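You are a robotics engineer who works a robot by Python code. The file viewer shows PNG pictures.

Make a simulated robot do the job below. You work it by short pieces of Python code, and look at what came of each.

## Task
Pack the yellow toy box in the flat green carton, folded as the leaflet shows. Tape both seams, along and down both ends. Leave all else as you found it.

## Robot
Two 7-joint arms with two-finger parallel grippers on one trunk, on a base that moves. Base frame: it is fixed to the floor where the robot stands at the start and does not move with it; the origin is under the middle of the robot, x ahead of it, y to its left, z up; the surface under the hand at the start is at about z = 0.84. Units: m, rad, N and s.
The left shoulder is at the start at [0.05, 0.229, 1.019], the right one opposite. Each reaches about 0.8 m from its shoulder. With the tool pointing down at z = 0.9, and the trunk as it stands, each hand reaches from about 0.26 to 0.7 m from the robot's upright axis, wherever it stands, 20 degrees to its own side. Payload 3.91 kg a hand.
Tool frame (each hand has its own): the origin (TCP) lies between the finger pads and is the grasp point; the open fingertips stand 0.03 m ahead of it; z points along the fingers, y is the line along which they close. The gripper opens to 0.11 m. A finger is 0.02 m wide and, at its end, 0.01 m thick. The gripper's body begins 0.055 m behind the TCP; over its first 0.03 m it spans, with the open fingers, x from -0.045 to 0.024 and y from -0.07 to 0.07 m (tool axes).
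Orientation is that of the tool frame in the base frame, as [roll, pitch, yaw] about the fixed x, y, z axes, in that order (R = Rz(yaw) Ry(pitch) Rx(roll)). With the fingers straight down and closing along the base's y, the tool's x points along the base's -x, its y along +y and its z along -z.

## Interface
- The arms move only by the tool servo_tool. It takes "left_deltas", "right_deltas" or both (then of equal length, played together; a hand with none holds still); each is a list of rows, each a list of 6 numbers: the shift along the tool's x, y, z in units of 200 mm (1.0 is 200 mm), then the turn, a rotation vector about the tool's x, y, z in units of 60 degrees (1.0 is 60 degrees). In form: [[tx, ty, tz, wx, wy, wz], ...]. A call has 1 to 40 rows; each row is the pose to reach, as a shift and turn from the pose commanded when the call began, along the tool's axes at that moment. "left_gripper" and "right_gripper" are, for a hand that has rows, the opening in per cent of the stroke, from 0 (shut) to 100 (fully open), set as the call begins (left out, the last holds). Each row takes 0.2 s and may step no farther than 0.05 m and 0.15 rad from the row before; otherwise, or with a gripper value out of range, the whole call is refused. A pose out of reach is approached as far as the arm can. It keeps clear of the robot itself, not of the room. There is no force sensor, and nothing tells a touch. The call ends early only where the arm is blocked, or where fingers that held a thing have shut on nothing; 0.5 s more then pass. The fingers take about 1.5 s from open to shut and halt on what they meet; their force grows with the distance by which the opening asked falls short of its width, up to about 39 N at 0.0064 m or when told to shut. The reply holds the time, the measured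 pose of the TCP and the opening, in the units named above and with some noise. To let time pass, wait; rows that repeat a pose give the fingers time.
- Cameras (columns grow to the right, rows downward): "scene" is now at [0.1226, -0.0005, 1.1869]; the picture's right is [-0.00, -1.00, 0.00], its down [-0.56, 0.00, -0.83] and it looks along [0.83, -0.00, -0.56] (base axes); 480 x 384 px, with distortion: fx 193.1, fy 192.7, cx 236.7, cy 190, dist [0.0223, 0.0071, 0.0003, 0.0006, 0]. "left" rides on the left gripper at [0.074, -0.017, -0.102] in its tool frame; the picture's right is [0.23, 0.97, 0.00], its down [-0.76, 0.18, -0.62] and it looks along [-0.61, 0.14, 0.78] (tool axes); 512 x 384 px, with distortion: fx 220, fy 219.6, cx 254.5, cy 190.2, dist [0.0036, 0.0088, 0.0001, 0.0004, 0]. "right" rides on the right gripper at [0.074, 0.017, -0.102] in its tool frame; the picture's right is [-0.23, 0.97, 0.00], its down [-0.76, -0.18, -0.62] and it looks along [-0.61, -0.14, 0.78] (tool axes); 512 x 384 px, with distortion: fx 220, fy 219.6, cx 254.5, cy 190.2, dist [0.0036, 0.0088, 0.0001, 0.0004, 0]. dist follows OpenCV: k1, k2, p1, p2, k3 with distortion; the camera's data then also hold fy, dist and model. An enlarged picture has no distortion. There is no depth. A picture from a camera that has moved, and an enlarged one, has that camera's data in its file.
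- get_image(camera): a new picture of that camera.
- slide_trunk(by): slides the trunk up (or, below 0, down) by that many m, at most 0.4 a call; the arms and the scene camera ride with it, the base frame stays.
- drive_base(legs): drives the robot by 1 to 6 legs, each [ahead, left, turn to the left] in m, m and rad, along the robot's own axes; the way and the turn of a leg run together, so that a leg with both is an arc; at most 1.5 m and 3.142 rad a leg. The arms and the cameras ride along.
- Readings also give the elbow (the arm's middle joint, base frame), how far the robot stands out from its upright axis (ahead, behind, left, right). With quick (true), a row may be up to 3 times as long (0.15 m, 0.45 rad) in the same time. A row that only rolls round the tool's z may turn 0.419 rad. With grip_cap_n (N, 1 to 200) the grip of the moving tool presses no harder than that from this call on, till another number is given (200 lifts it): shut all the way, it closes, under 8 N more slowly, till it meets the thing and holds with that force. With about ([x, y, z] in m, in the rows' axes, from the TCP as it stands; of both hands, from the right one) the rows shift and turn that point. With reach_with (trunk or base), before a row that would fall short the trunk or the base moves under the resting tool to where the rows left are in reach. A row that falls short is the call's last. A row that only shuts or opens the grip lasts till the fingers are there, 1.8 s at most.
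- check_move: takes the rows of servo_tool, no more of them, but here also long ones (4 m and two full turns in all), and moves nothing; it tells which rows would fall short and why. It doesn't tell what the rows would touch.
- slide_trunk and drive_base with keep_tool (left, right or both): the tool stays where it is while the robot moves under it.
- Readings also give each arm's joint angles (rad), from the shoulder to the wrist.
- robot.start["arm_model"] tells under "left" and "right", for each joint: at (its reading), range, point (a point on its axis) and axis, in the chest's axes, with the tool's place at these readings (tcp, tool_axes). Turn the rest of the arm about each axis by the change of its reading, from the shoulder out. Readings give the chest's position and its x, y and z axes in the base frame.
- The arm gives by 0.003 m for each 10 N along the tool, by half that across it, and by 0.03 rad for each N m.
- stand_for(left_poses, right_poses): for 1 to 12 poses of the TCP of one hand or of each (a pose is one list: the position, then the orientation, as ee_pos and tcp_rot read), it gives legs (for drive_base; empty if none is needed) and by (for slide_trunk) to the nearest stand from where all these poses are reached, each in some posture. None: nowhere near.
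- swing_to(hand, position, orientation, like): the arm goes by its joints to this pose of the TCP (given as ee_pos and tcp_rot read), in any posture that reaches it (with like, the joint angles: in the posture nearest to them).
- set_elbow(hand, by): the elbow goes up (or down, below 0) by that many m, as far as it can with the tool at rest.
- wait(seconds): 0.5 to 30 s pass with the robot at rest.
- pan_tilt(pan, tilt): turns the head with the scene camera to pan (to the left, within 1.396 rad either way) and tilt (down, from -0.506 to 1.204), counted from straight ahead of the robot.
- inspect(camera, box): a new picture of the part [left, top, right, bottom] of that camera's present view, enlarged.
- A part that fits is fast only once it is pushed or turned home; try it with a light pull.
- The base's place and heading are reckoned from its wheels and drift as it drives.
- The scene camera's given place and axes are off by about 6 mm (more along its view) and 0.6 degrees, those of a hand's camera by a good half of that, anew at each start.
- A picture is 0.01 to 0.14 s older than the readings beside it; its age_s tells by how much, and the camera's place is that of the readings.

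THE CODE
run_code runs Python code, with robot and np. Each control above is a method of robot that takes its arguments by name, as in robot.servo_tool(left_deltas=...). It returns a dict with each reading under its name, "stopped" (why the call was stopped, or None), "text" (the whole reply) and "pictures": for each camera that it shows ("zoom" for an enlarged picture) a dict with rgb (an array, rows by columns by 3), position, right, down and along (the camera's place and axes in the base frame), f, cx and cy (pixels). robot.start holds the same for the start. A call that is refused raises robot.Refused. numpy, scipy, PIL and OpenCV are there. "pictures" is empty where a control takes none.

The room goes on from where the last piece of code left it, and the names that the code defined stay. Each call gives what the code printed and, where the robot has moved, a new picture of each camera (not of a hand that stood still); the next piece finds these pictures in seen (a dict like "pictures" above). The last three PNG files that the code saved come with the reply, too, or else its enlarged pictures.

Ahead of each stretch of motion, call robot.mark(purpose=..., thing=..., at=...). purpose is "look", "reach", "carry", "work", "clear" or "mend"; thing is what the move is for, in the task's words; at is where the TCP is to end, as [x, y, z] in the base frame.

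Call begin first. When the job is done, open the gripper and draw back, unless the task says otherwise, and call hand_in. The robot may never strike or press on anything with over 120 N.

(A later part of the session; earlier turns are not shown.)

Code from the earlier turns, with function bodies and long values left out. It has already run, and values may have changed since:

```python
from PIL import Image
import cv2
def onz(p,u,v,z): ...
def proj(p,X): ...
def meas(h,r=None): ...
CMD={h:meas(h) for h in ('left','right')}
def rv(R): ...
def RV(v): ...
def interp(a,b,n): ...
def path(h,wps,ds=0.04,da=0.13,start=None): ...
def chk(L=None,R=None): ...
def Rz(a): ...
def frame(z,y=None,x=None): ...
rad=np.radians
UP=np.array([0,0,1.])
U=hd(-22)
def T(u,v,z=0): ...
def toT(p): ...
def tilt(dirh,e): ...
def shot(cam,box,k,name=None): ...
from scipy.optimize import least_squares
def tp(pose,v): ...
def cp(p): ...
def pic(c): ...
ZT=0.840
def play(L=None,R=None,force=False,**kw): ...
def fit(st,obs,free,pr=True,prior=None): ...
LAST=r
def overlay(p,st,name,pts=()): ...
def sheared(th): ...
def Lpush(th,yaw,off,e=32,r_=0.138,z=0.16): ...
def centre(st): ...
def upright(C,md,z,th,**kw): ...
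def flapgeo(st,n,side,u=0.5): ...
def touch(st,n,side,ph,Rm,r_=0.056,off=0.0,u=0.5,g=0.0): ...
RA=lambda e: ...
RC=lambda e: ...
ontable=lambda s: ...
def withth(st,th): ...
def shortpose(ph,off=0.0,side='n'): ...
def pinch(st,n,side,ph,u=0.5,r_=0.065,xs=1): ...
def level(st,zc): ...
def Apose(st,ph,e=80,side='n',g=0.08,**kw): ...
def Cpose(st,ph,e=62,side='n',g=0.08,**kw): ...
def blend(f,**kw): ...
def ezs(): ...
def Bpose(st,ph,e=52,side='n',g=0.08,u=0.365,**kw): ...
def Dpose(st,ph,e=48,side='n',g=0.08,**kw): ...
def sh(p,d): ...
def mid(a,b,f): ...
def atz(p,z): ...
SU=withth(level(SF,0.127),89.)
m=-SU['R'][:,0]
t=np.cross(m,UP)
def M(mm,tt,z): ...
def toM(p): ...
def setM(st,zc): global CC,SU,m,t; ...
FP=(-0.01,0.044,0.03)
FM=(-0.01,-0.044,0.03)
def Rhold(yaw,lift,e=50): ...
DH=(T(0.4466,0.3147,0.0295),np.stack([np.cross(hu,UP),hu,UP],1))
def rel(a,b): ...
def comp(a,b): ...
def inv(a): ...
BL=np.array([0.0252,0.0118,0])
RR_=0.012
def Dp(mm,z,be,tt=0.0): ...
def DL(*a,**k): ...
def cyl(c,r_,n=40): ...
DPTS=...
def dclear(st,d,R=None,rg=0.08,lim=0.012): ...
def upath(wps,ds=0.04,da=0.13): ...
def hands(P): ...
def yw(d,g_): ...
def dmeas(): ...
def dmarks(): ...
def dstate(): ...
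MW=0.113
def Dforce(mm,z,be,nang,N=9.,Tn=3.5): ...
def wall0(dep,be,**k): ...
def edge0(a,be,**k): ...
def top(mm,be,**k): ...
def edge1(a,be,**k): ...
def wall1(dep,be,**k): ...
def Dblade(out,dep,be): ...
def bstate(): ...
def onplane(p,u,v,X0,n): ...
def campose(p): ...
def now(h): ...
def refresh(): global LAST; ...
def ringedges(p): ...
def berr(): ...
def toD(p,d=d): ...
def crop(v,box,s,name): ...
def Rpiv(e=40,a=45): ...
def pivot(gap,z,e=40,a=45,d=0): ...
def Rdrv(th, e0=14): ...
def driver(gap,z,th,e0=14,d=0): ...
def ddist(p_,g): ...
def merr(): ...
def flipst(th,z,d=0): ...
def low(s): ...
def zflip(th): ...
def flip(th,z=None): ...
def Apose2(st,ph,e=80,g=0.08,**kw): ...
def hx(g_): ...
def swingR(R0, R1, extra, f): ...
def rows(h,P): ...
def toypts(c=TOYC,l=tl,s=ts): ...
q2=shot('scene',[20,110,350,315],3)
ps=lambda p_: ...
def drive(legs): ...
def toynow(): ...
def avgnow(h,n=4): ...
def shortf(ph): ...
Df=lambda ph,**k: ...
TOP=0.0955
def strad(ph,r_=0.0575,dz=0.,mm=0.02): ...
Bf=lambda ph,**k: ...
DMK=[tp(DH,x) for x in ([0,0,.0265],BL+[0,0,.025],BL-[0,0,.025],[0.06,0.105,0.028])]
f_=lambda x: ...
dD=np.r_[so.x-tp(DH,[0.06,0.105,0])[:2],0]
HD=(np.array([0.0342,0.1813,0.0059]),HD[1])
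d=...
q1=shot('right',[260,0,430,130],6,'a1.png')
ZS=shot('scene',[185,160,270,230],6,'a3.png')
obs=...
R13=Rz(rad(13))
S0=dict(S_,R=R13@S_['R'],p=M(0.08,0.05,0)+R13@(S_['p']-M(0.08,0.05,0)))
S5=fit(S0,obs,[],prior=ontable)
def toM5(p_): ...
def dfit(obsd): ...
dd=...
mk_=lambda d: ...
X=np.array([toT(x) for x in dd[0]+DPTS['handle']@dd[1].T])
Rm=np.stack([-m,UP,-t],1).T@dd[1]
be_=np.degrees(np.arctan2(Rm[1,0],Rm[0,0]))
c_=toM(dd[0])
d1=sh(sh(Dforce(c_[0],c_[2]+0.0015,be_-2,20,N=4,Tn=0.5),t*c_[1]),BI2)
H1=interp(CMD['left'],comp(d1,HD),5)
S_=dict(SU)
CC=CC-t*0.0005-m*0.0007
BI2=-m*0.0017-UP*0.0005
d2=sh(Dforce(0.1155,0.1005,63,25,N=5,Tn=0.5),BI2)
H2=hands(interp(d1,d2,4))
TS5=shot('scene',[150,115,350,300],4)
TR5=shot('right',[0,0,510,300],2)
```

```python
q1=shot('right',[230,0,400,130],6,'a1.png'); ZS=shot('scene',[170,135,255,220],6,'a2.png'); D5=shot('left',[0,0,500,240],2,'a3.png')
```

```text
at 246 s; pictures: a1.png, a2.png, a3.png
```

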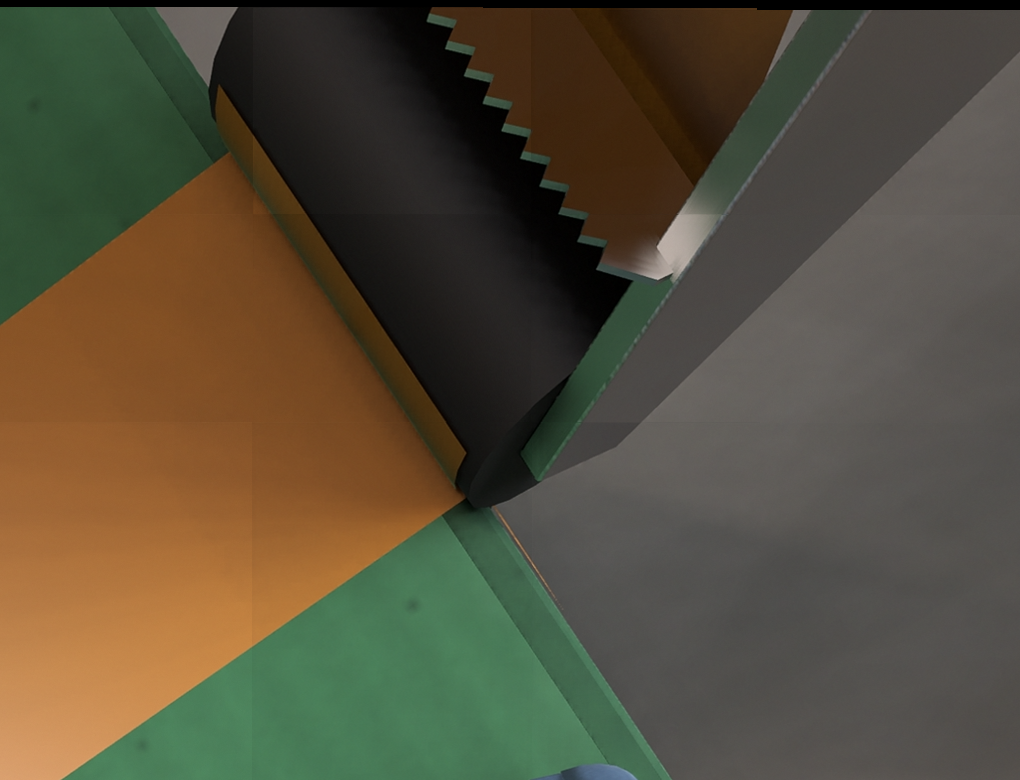

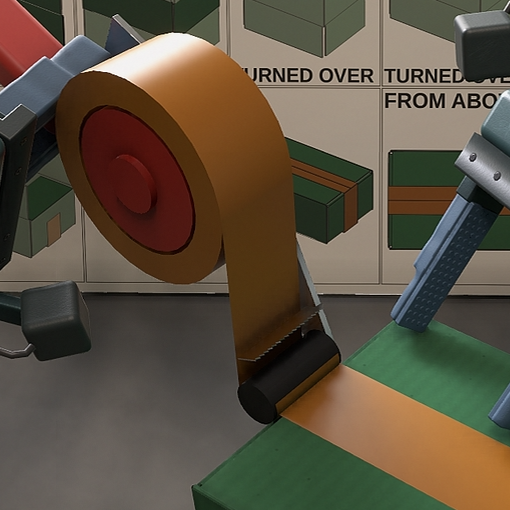

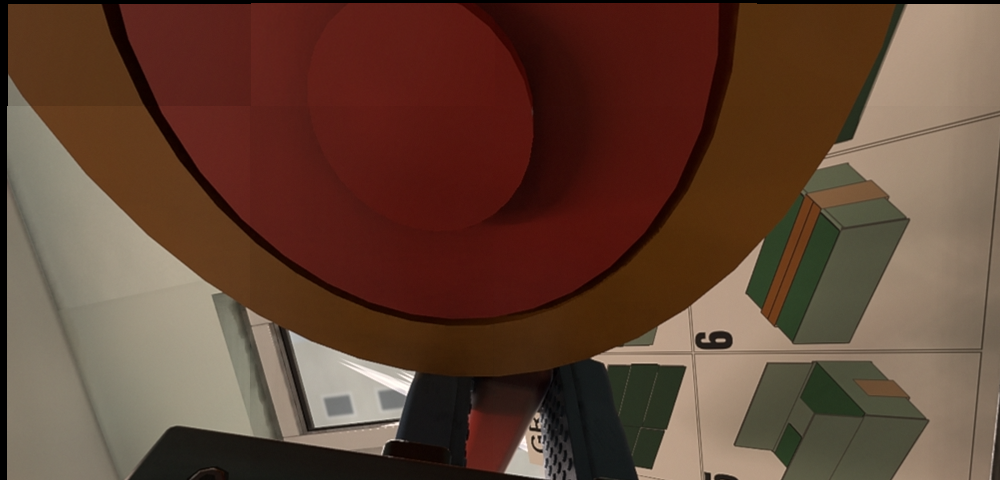

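```python
hl=avgnow('left')
def dfit2(pts,circ):
    d0=comp(hl,inv(HD))
    def mk(x): 
        R=d0[1]@RV(x[3:]); return (tp(d0,HD[0]+x[:3])-R@HD[0],R)
    an=np.linspace(0,2*np.pi,1441)
    def f(x):
        d=mk(x); o=[(proj(cp(p_),tp(d,k))[0]-[u_,v_])/p_['f']/0.003 for p_,u_,v_,k in pts]
        for p_,c,r_,uvs,w in circ:
            Q=proj(cp(p_),d[0]+(np.array(c)+r_*np.stack([np.cos(an),np.sin(an),0*an],1))@d[1].T)
            for uv in uvs:
                i=min(np.argmin(np.linalg.norm(Q-uv,axis=1)),len(Q)-2); e=Q[i+1]-Q[i]; e/=np.linalg.norm(e); g=uv-Q[i]; o.append([(e[0]*g[1]-e[1]*g[0])/p_['f']/w])
        return np.concatenate(o+[x[:3]/np.array([0.002,0.01,0.005]),x[3:]/np.array([0.03,0.01,0.03])])
    so=least_squares(f,np.array([0,0.004,0,0,0,0.]),diff_step=None,x_scale=[.001]*3+[.01]*3); print(so.fun.round(1)); print('shift',so.x[:3].round(4),'turn',np.degrees(so.x[3:]).round(1)); return mk(so.x)
dd=dfit2([(ZS,257,402,[0,0,0.0265]),(ZS,133,185,[0.06,0.105,0.030]),(q1,596,269,BL+[0.0007,-0.0005,-0.025]),(ZS,252,361,BL+[0,0,0.025]),(ZS,322,311,BL-[0,0,0.025])],
  [(q1,[0,0,-0.0255],0.012,[(468,500),(480,507),(500,503),(520,492),(490,452),(530,408),(570,374)],0.005),(q1,[0,0,0.0265],0.012,[(209,90),(213,57),(228,25),(213,118)],0.005),
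   (D5,[0.06,0.105,0.024],0.054,[(8,77),(83,177),(205,279),(310,342),(406,371),(496,376),(590,358),(735,268),(830,150),(895,10)],0.01)])
HD1=HD; HD=rel(dd,hl); print(HD[0]); dstate()
print('wall edge',[toM(onz(cp(q1),u_,v_,ZT+0.0905)).round(4) for u_,v_ in [(492,508),(670,778)]],'flap end',[toM(onz(cp(q1),u_,v_,ZT+0.0945)).round(4) for u_,v_ in [(441,516),(605,762),(110,10)]])
overlay(q1,None,'a1.png',mk_(dmeas())); overlay(ZS,None,'a2.png',mk_(dmeas()))
```

```text
[-0.7  1.3 -1.7  1.   0.1  0.8  0.5  0.3  0.   0.1  1.   0.1 -0.3 -0.1
  0.5  0.2  0.  -0.2 -0.5 -0.3 -0.3 -0.2  0.6 -0.7 -0.1 -0.3 -0.5 -0.6
 -0.6  0.3  1.4 -0.5  0.6 -0.4 -0.5  0.5  0.1]
shift [-0.0009  0.0065 -0.002 ] turn [-0.9  0.3  0.2]
[0.0351 0.1748 0.0079]
roller [ 0.1223 -0.0009  0.098 ] beta 63.0 axis tilt [-0.8184  0.8246] open 0.022
wall edge [array([0.1129, 0.0251, 0.0905]), array([0.1128, 0.0621, 0.0905])] flap end [array([0.1067, 0.0238, 0.0945]), array([0.1067, 0.057 , 0.0945]), array([ 0.1071, -0.0465,  0.0945])]
at 246 s; pictures: a1.png, a2.png
```

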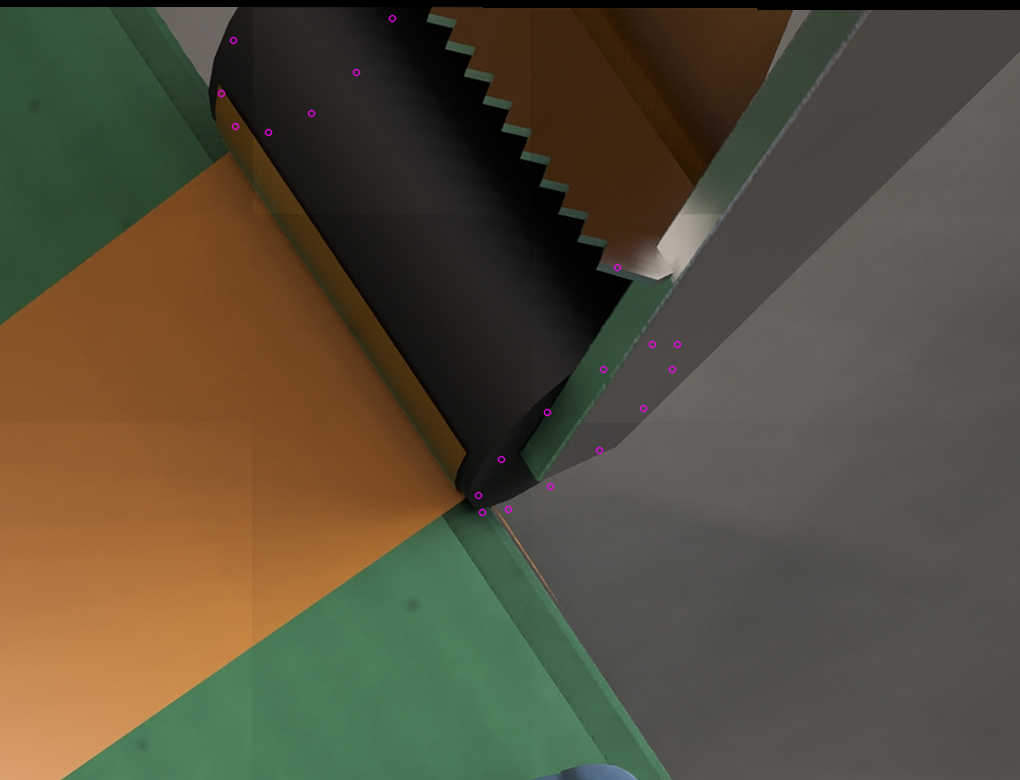

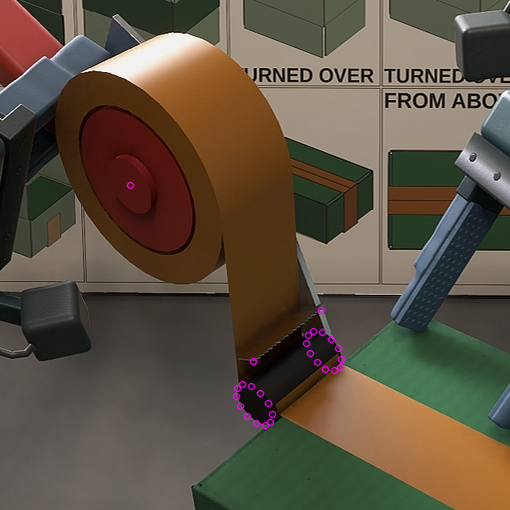

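```python
print(toM(dd[0]),toM(comp(CMD['left'],inv(HD))[0]))
BI2=-m*0.001+UP*0.0005
def corner(a,be,**k): return Dforce(MW+RR_*np.sin(rad(a)),0.0905+RR_*np.cos(rad(a)),be,a,**k)
P=[corner(60,61,N=4,Tn=1),corner(78,59,N=5,Tn=1),wall1(0.008,57,N=6,Tn=1),wall1(0.015,56,N=8,Tn=1),wall1(0.023,55,N=8,Tn=1)]
P=[sh(p_,BI2) for p_ in P]; print([toM(p_[0]).round(4) for p_ in P])
robot.mark(purpose='work',thing='tape on the second seam',at=list(map(float,hands([wall1(0.058,50)])[0][0])))
play(hands(P)); dstate(); bstate(); print('cmd',toM(P[-1][0])); merr(); print(LAST['left_joint angles'])
q1=shot('right',[230,0,400,130],6); overlay(q1,None,'a1.png',mk_(dmeas())+[M(MW,tt,0.0905) for tt in np.linspace(-0.04,0.06,6)])
```

```text
[ 0.1212 -0.0014  0.0979] [ 0.1211 -0.0008  0.0994]
[array([ 0.1221, -0.    ,  0.0963]), array([ 0.1218, -0.    ,  0.0944]), array([ 0.1205, -0.    ,  0.0904]), array([ 0.119 , -0.    ,  0.0845]), array([0.1189, 0.    , 0.0765])]
left t 247.0 pos [ 0.7183 -0.1415  1.0473] err mm [3.3 2.3 1.8] rot err [ 0.014 -0.023  0.001] open 0.022
roller [ 0.1264 -0.0004  0.0751] beta 53.5 axis tilt [0.0774 0.0788] open 0.022
blade out, depth [ 7.9 -6.8]
cmd [0.1189 0.     0.0765]
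left M err mm [ 4.  -0.4  1.8] rot [0.001 0.027 0.001]
right M err mm [ 0.  -1.5  6.8] rot [-0.001 -0.004 -0.002]
[0.794, 0.764, -0.965, 1.684, 2.316, 0.295, -0.358]
at 247 s; pictures: scene, left, a1.png
```

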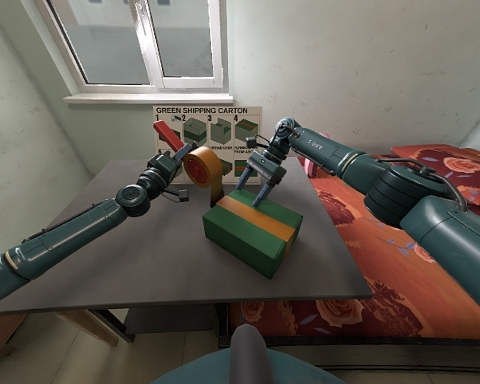

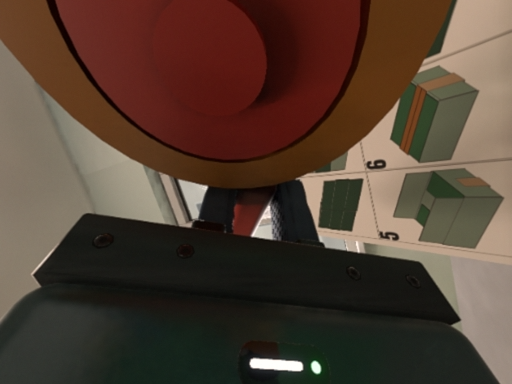

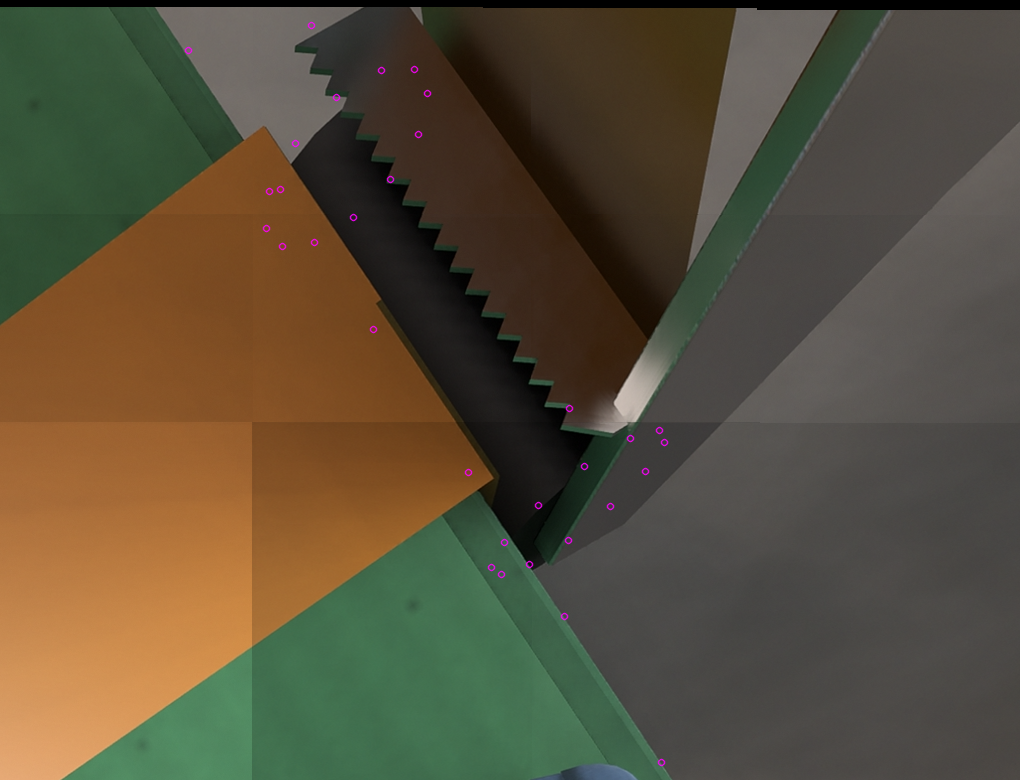

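```python
BI2=-m*0.0003+UP*0.001
P=[wall1(0.033,54,N=8,Tn=1),wall1(0.043,53,N=8,Tn=1),wall1(0.052,52,N=8,Tn=1),wall1(0.058,49,N=8,Tn=1),wall1(0.059,45,N=8,Tn=1),wall1(0.059,42,N=8,Tn=1)]
P+=[wall1(0.059,be,N=8.5,Tn=1) for be in (39,36.5,34,31.5)]+[wall1(0.058,29,N=8.5,Tn=1)]
P=[sh(p_,BI2) for p_ in P]
print([x for x in dclear(S_,P[-1],meas('right'),lim=0.012) if x[0][0]=='l'])
play(hands(P)); dstate(); bstate(); merr()
q1=shot('right',[230,0,400,130],6,'a1.png')
```

```text
[('lcam', 'D', 7), ('lcam', 'Dn', 7), ('lroller', 'A', -2), ('lblade', 'A', 11)]
left t 249.6 pos [ 0.659  -0.1759  1.0549] err mm [7.  3.4 4.2] rot err [ 0.021 -0.037  0.012] open 0.0221
roller [0.1307 0.0011 0.0429] beta 26.6 axis tilt [ 0.7111 -0.012 ] open 0.0221
blade out, depth [ 0.4 30.8]
left M err mm [7.8 0.5 4.2] rot [0.    0.042 0.012]
right M err mm [ 0.  -1.3  6.8] rot [-0.004 -0.004 -0.004]
at 250 s; pictures: scene, left, a1.png
```

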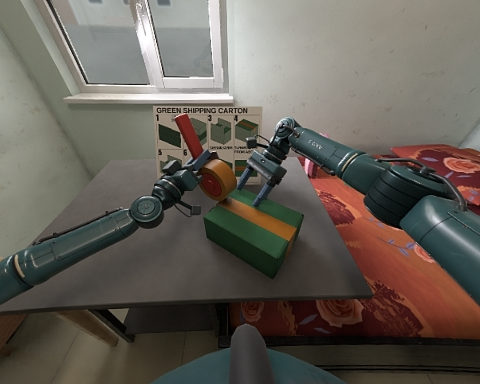

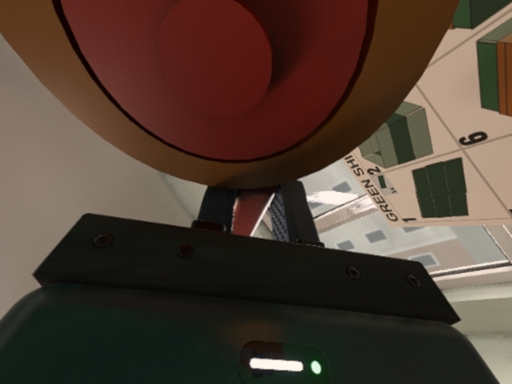

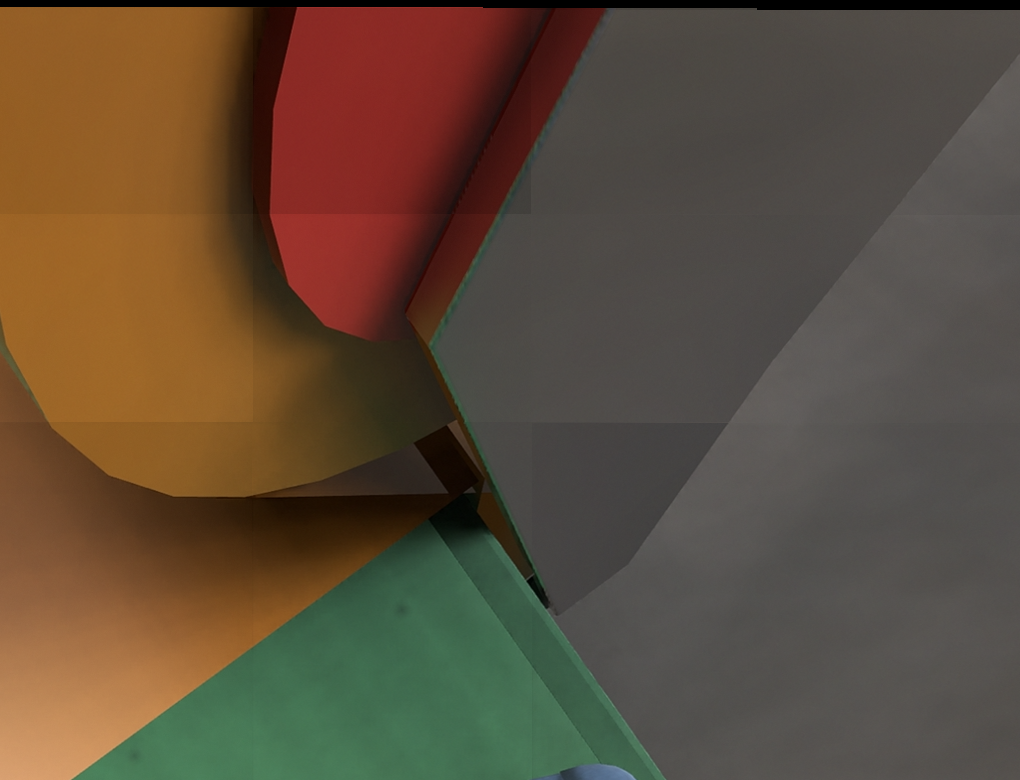

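```python
P=upath([Dp(0.136,TOP-0.053,28),Dp(0.146,TOP-0.036,42)],ds=0.012,da=0.09)
robot.mark(purpose='clear',thing='tape',at=list(map(float,hands(P)[-1][0])))
play(L=hands(P)); dstate(); bstate(); merr()
q1=shot('right',[230,0,400,130],6,'a1.png')
```

```text
left t 251.2 pos [ 0.7095 -0.1461  1.052 ] err mm [-1.1  0.2 -0.9] rot err [ 0.003 -0.001  0.001] open 0.0221
roller [ 0.1455 -0.001   0.0584] beta 41.9 axis tilt [0.0383 0.139 ] open 0.0221
blade out, depth [21.6 11.5]
left M err mm [-0.8 -0.7 -0.9] rot [0.002 0.002 0.001]
right M err mm [ 0.  -1.3  6.8] rot [-0.002 -0.001 -0.004]
at 251 s; pictures: scene, left, a1.png
```

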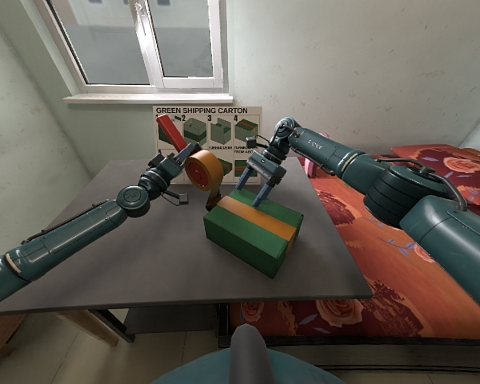

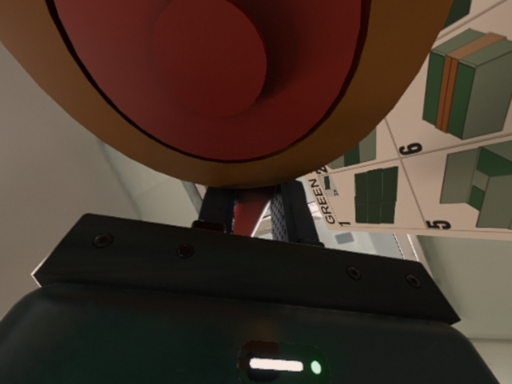

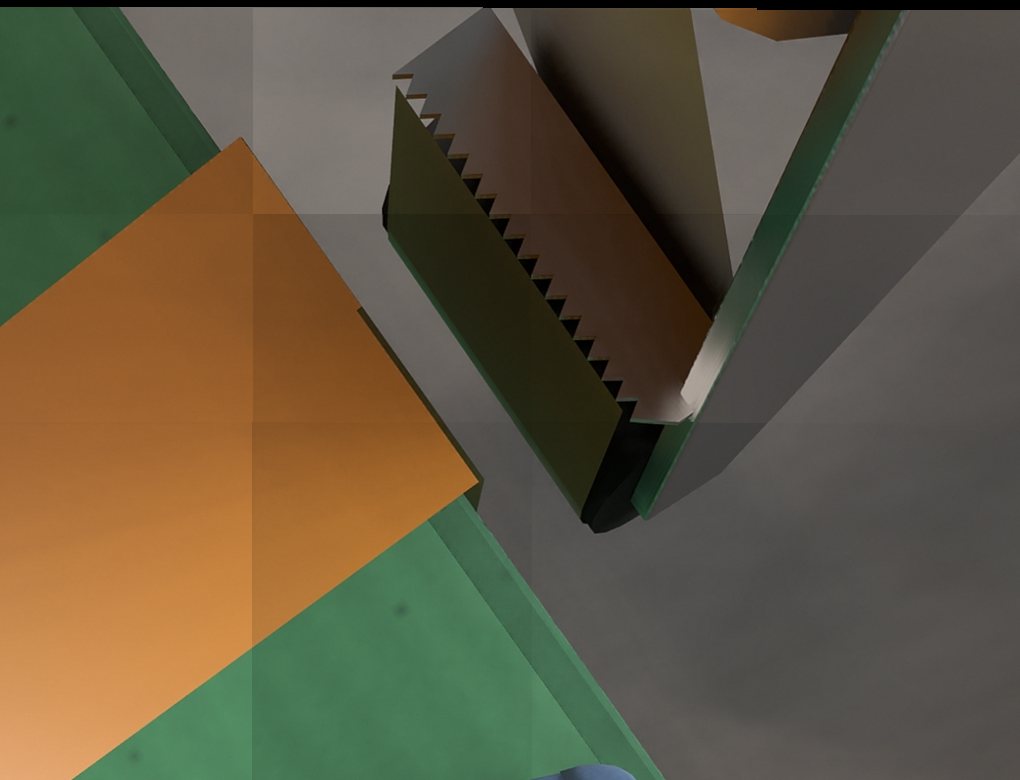

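```python
GH3=comp(sh(DH,dD*0.5),HD); up_=sh(GH3,UP*0.02)
a=CMD['left']; w1=(T(0.70,0.20,0.205),mid(a,up_,0.2)[1])
Lp=path('left',[w1,up_])
for p_ in Lp: d_=comp(p_,inv(HD)); print(toT(d_[0]).round(3),dclear(S_,d_,lim=0.02))
r0=CMD['right']; r1=sh(r0,UP*0.03); r2=(T(0.53,-0.27,0.24),r0[1])
Rp=path('right',[r1+(0.015,),r2],ds=0.03)
robot.mark(purpose='carry',thing='tape dispenser',at=list(map(float,GH3[0])))
play(L=Lp,R=Rp); merr()
q2=shot('scene',[20,110,350,315],3); overlay(q2,None,'a2.png',dmarks())
d=dmeas(); print(toT(d[0]),toT(DH[0]),np.degrees(rv(DH[1].T@d[1])))
```

```text
[0.646 0.089 0.056] []
[0.629 0.124 0.055] []
[0.613 0.158 0.055] []
[0.591 0.178 0.046] []
[0.569 0.198 0.04 ] [('lroller', 'table', 15)]
[0.549 0.217 0.035] [('lroller', 'table', 9)]
[0.529 0.235 0.033] [('lroller', 'table', 5)]
[0.511 0.252 0.032] [('lroller', 'table', 3)]
[0.495 0.268 0.034] [('lroller', 'table', 4)]
[0.48  0.282 0.036] [('lroller', 'table', 7)]
[0.467 0.295 0.04 ] [('lroller', 'table', 11), ('lblade', 'table', 20)]
[0.456 0.307 0.044] [('lroller', 'table', 16)]
[0.446 0.316 0.05 ] []
CHECK: left hand would fall short: row 7, 8, 9, 10, 11, 12, 13 (row 7: joint 3, 5 at its end (1 is at the shoulder); short by 0.014 m and 0.105 rad; another posture of the arm reaches the last pose; with reach_with the robot looks for a place from which the rows are in reach)
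Traceback (most recent call last):
  File "code157", line 8, in <module>
    play(L=Lp,R=Rp); merr()
    ~~~~^^^^^^^^^^^
  File "code22", line 13, in play
    if not force: raise RuntimeError('not in reach; nothing moved')
                  ^^^^^^^^^^^^^^^^^^^^^^^^^^^^^^^^^^^^^^^^^^^^^^^^^
RuntimeError: not in reach; nothing moved
at 251 s; pictures: scene
```

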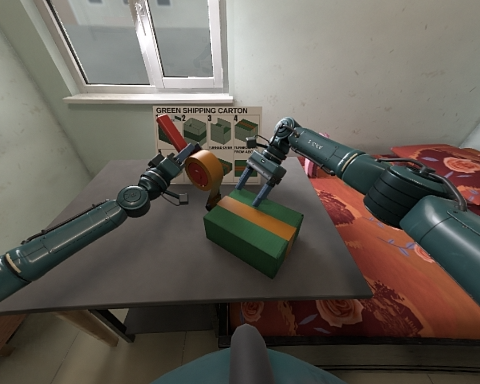

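```python
dc=comp(CMD['left'],inv(HD)); dh=comp(up_,inv(HD)); print(LAST['left_joint angles'])
cands={}
for yaw_ in (-8,-15,-22):
    for f_ in (0.0,0.12):
        w=(T(0.615,0.125,0.088),Rz(rad(yaw_))@mid(dc,dh,f_)[1])
        P=upath([w,dh]); H=hands(P); cands[(yaw_,f_)]=H
        print(yaw_,f_,len(H),chk(H+[GH3])[:120],[c for d_ in P for c in dclear(S_,d_,lim=0.018)])
```

```text
[0.785, 0.763, -0.96, 1.693, 2.171, 0.278, -0.422]
-8 0.0 16 every row is in reach []
-8 0.12 14 left hand would fall short: row 8, 9, 10, 11, 12, 13, 14, 15 (row 8: joint 3, 5 at its end (1 is at the shoulder); short []
-15 0.0 16 every row is in reach []
-15 0.12 14 every row is in reach []
-22 0.0 16 every row is in reach []
-22 0.12 15 every row is in reach []
at 251 s; pictures: scene
```

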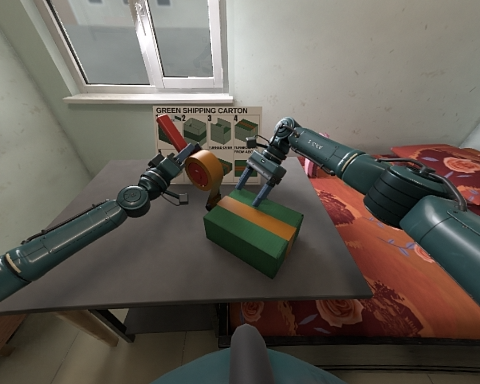

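```python
Lp=cands[(-15,0.0)]
X=np.array([toT(x) for h in Lp for d_ in [comp(h,inv(HD))] for x in (d_[0]+DPTS['handle']@d_[1].T)[::7]]); print('leaflet gap',((0.835+0.55*X[:,2]-X[:,0])/1.14).min())
robot.mark(purpose='carry',thing='tape dispenser',at=list(map(float,GH3[0])))
play(L=Lp,R=Rp); merr(); print(LAST['left_joint angles'])
q2=shot('scene',[20,110,350,315],3); overlay(q2,None,'a2.png',dmarks())
d=dmeas(); print(toT(d[0]),toT(DH[0]),np.degrees(rv(DH[1].T@d[1])))
```

```text
leaflet gap 0.11025402390380748
left t 255.4 pos [0.675  0.0171 0.8953] err mm [ 1.4 -0.4 -2.1] rot err [ 0.    -0.002  0.002] open 0.0221
right t 255.4 pos [ 0.3906 -0.4453  1.0819] err mm [0.3 3.6 1.9] rot err [-0.004  0.005 -0.004] open 0.0802
left M err mm [ 1.   1.1 -2.1] rot [-0.001  0.002  0.002]
right M err mm [ 2.1 -3.   1.9] rot [-0.001 -0.006 -0.004]
[1.114, 0.93, -1.21, 1.658, 1.161, -1.381, 0.644]
[0.4476 0.3162 0.0471] [0.4466 0.3147 0.0295] [0.1157 0.0719 0.1076]
at 255 s; pictures: scene, right, left, a2.png
```

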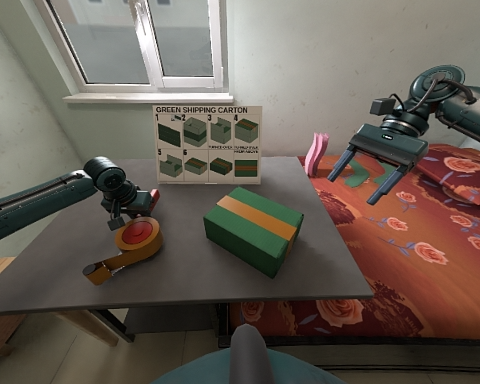

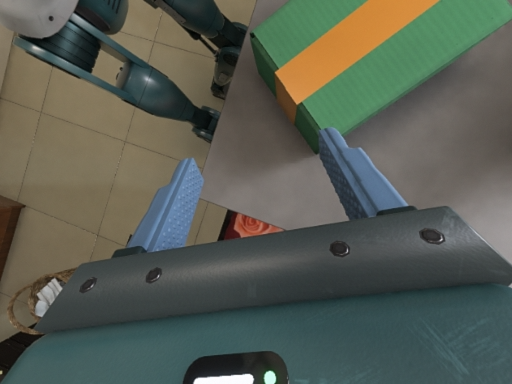

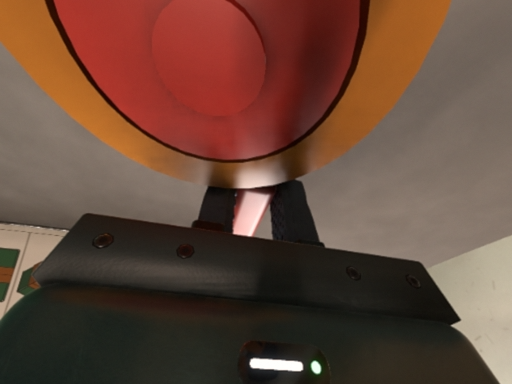

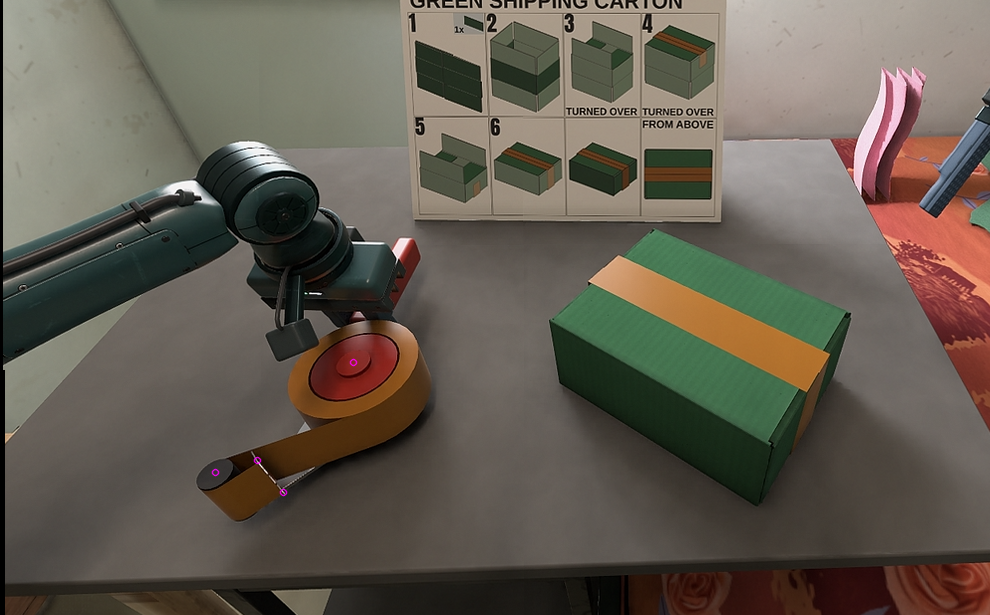

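```python
play(L=path('left',[sh(CMD['left'],-UP*0.0178-U*0.001)],ds=0.006))
fin=(T(0.575,0.30,0.19),frame(tilt(hx(-62),66),x=hx(118)))
robot.mark(purpose='clear',thing='tape dispenser',at=list(map(float,fin[0])))
play(L=[CMD['left']],lg=45)
c0_=CMD['left']
play(L=path('left',[sh(c0_,UP*0.04+U*0.004)+(0.02,),sh(c0_,UP*0.075+U*0.004),fin]),lg=75)
q2=shot('scene',[20,110,350,315],3); overlay(q2,None,'a2.png',DMK)
p=pic('left'); c_=proj(cp(p),M(MW,0,0.05))[0]; print(c_)
x0=int(np.clip(c_[0]-90,0,512-180)); y0=int(np.clip(c_[1]-65,0,384-130))
q1=shot('left',[x0,y0,x0+180,y0+130],6); Image.fromarray(q1['rgb'][::-1,::-1]).save('a1.png')
q3=shot('right',[235,10,345,160],6,'a3.png')
```

```text
left t 256.3 pos [0.6744 0.0173 0.8785] err mm [ 1.8 -0.6 -1.1] rot err [ 0.    -0.002  0.002] open 0.0221
left t 257.1 pos [0.6731 0.017  0.8803] err mm [ 0.5 -0.9  0.7] rot err [-0.    -0.003  0.004] open 0.0497
left t 259.9 pos [0.6473 0.0632 1.0319] err mm [1.8 0.4 1.9] rot err [-0.002 -0.002 -0.004] open 0.083
[195.8261 179.7602]
at 260 s; pictures: scene, left, a2.png, a1.png, a3.png
```

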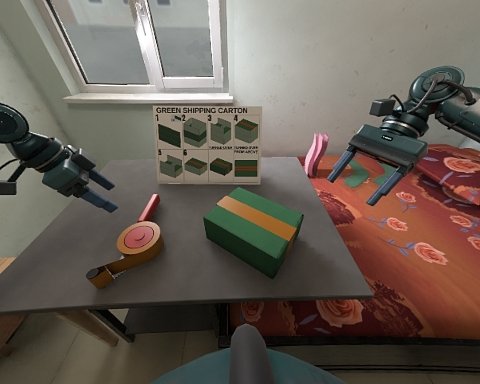

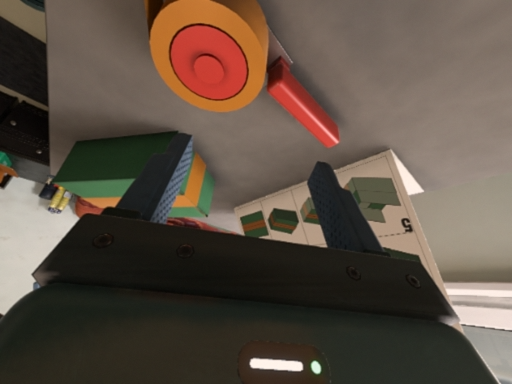

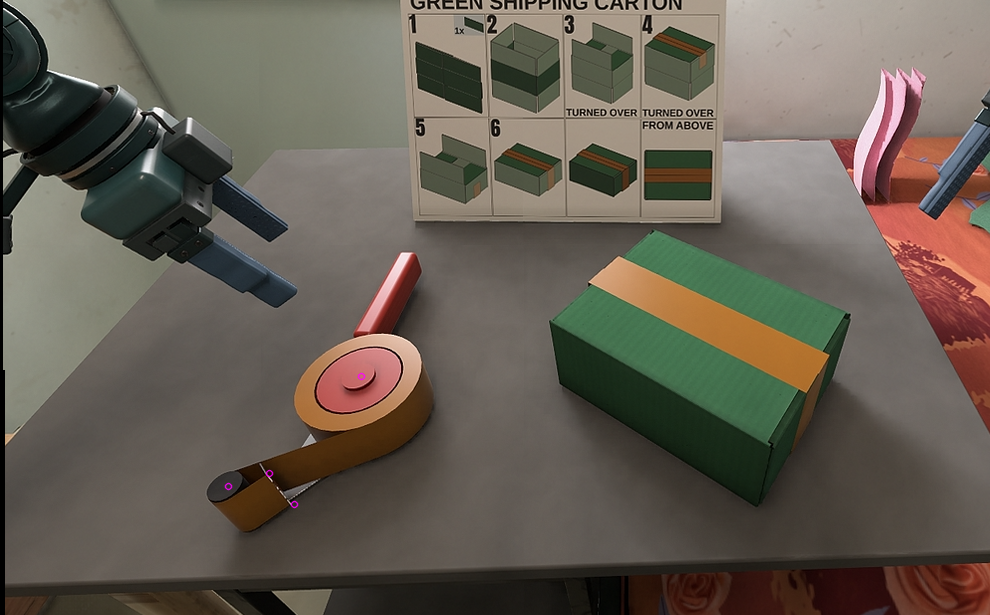

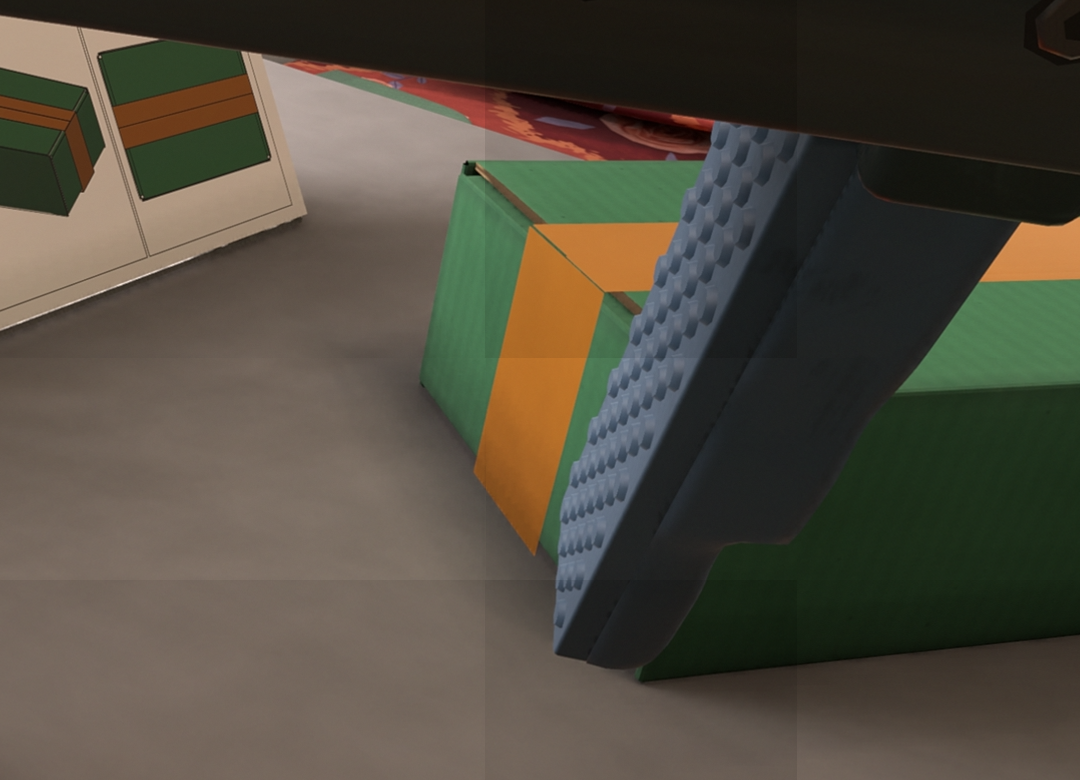

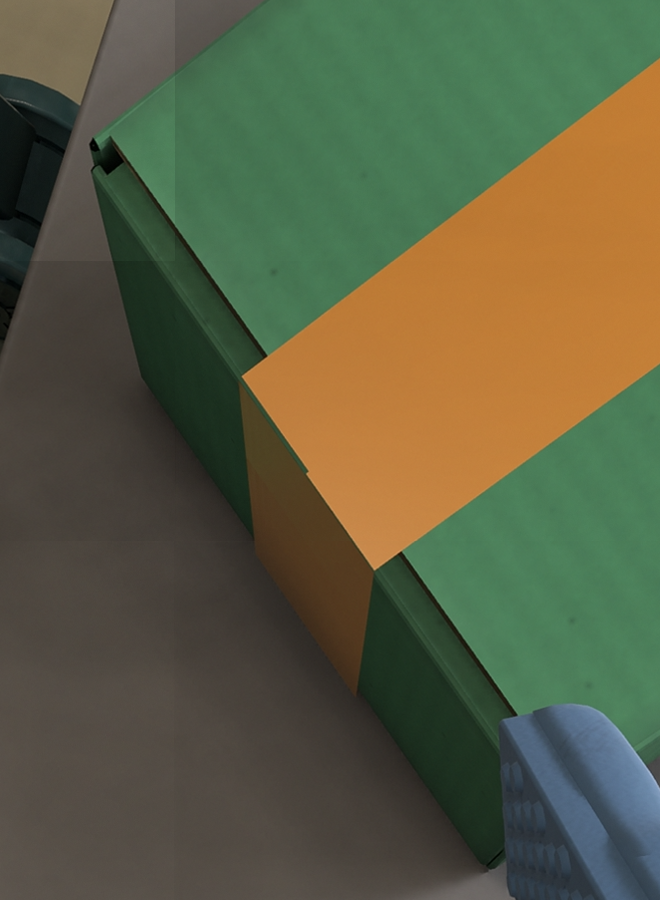

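```python
r=robot.wait(seconds=3); LAST=r
q4=shot('scene',[20,110,350,315],3,'a1.png')
print(r['left_opening'],r['right_opening'],np.abs(cv2.GaussianBlur(q4['rgb'],(5,5),0).astype(int)-cv2.GaussianBlur(q2['rgb'],(5,5),0))[220:510,540:860].mean())
```

```text
0.083 0.0802 0.38948635057471265
at 263 s; pictures: scene, a1.png
```

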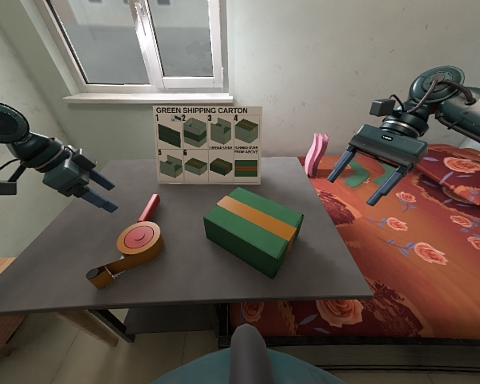

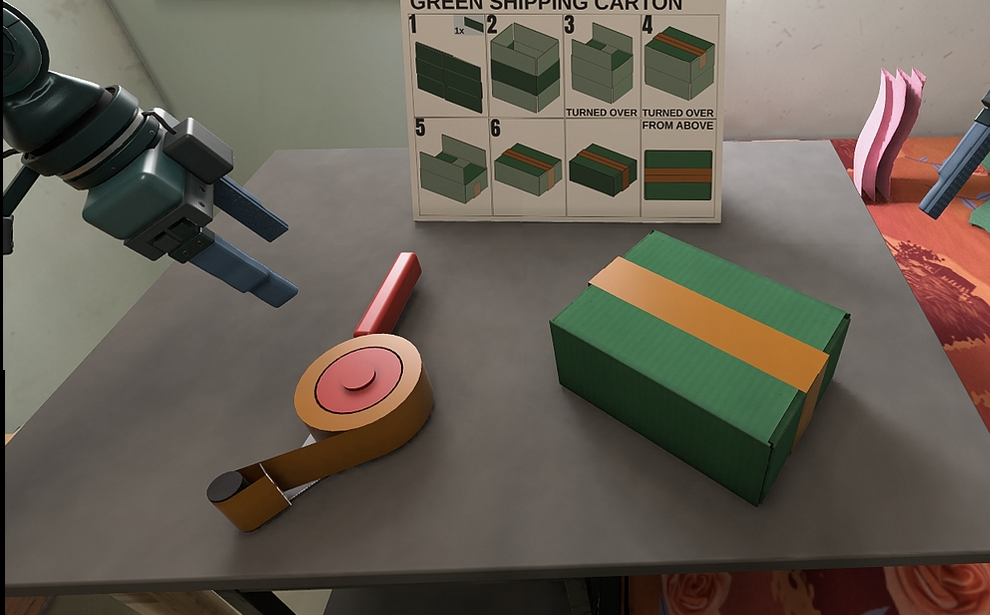

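Request:
hand_in()

```text
Handed in.
```

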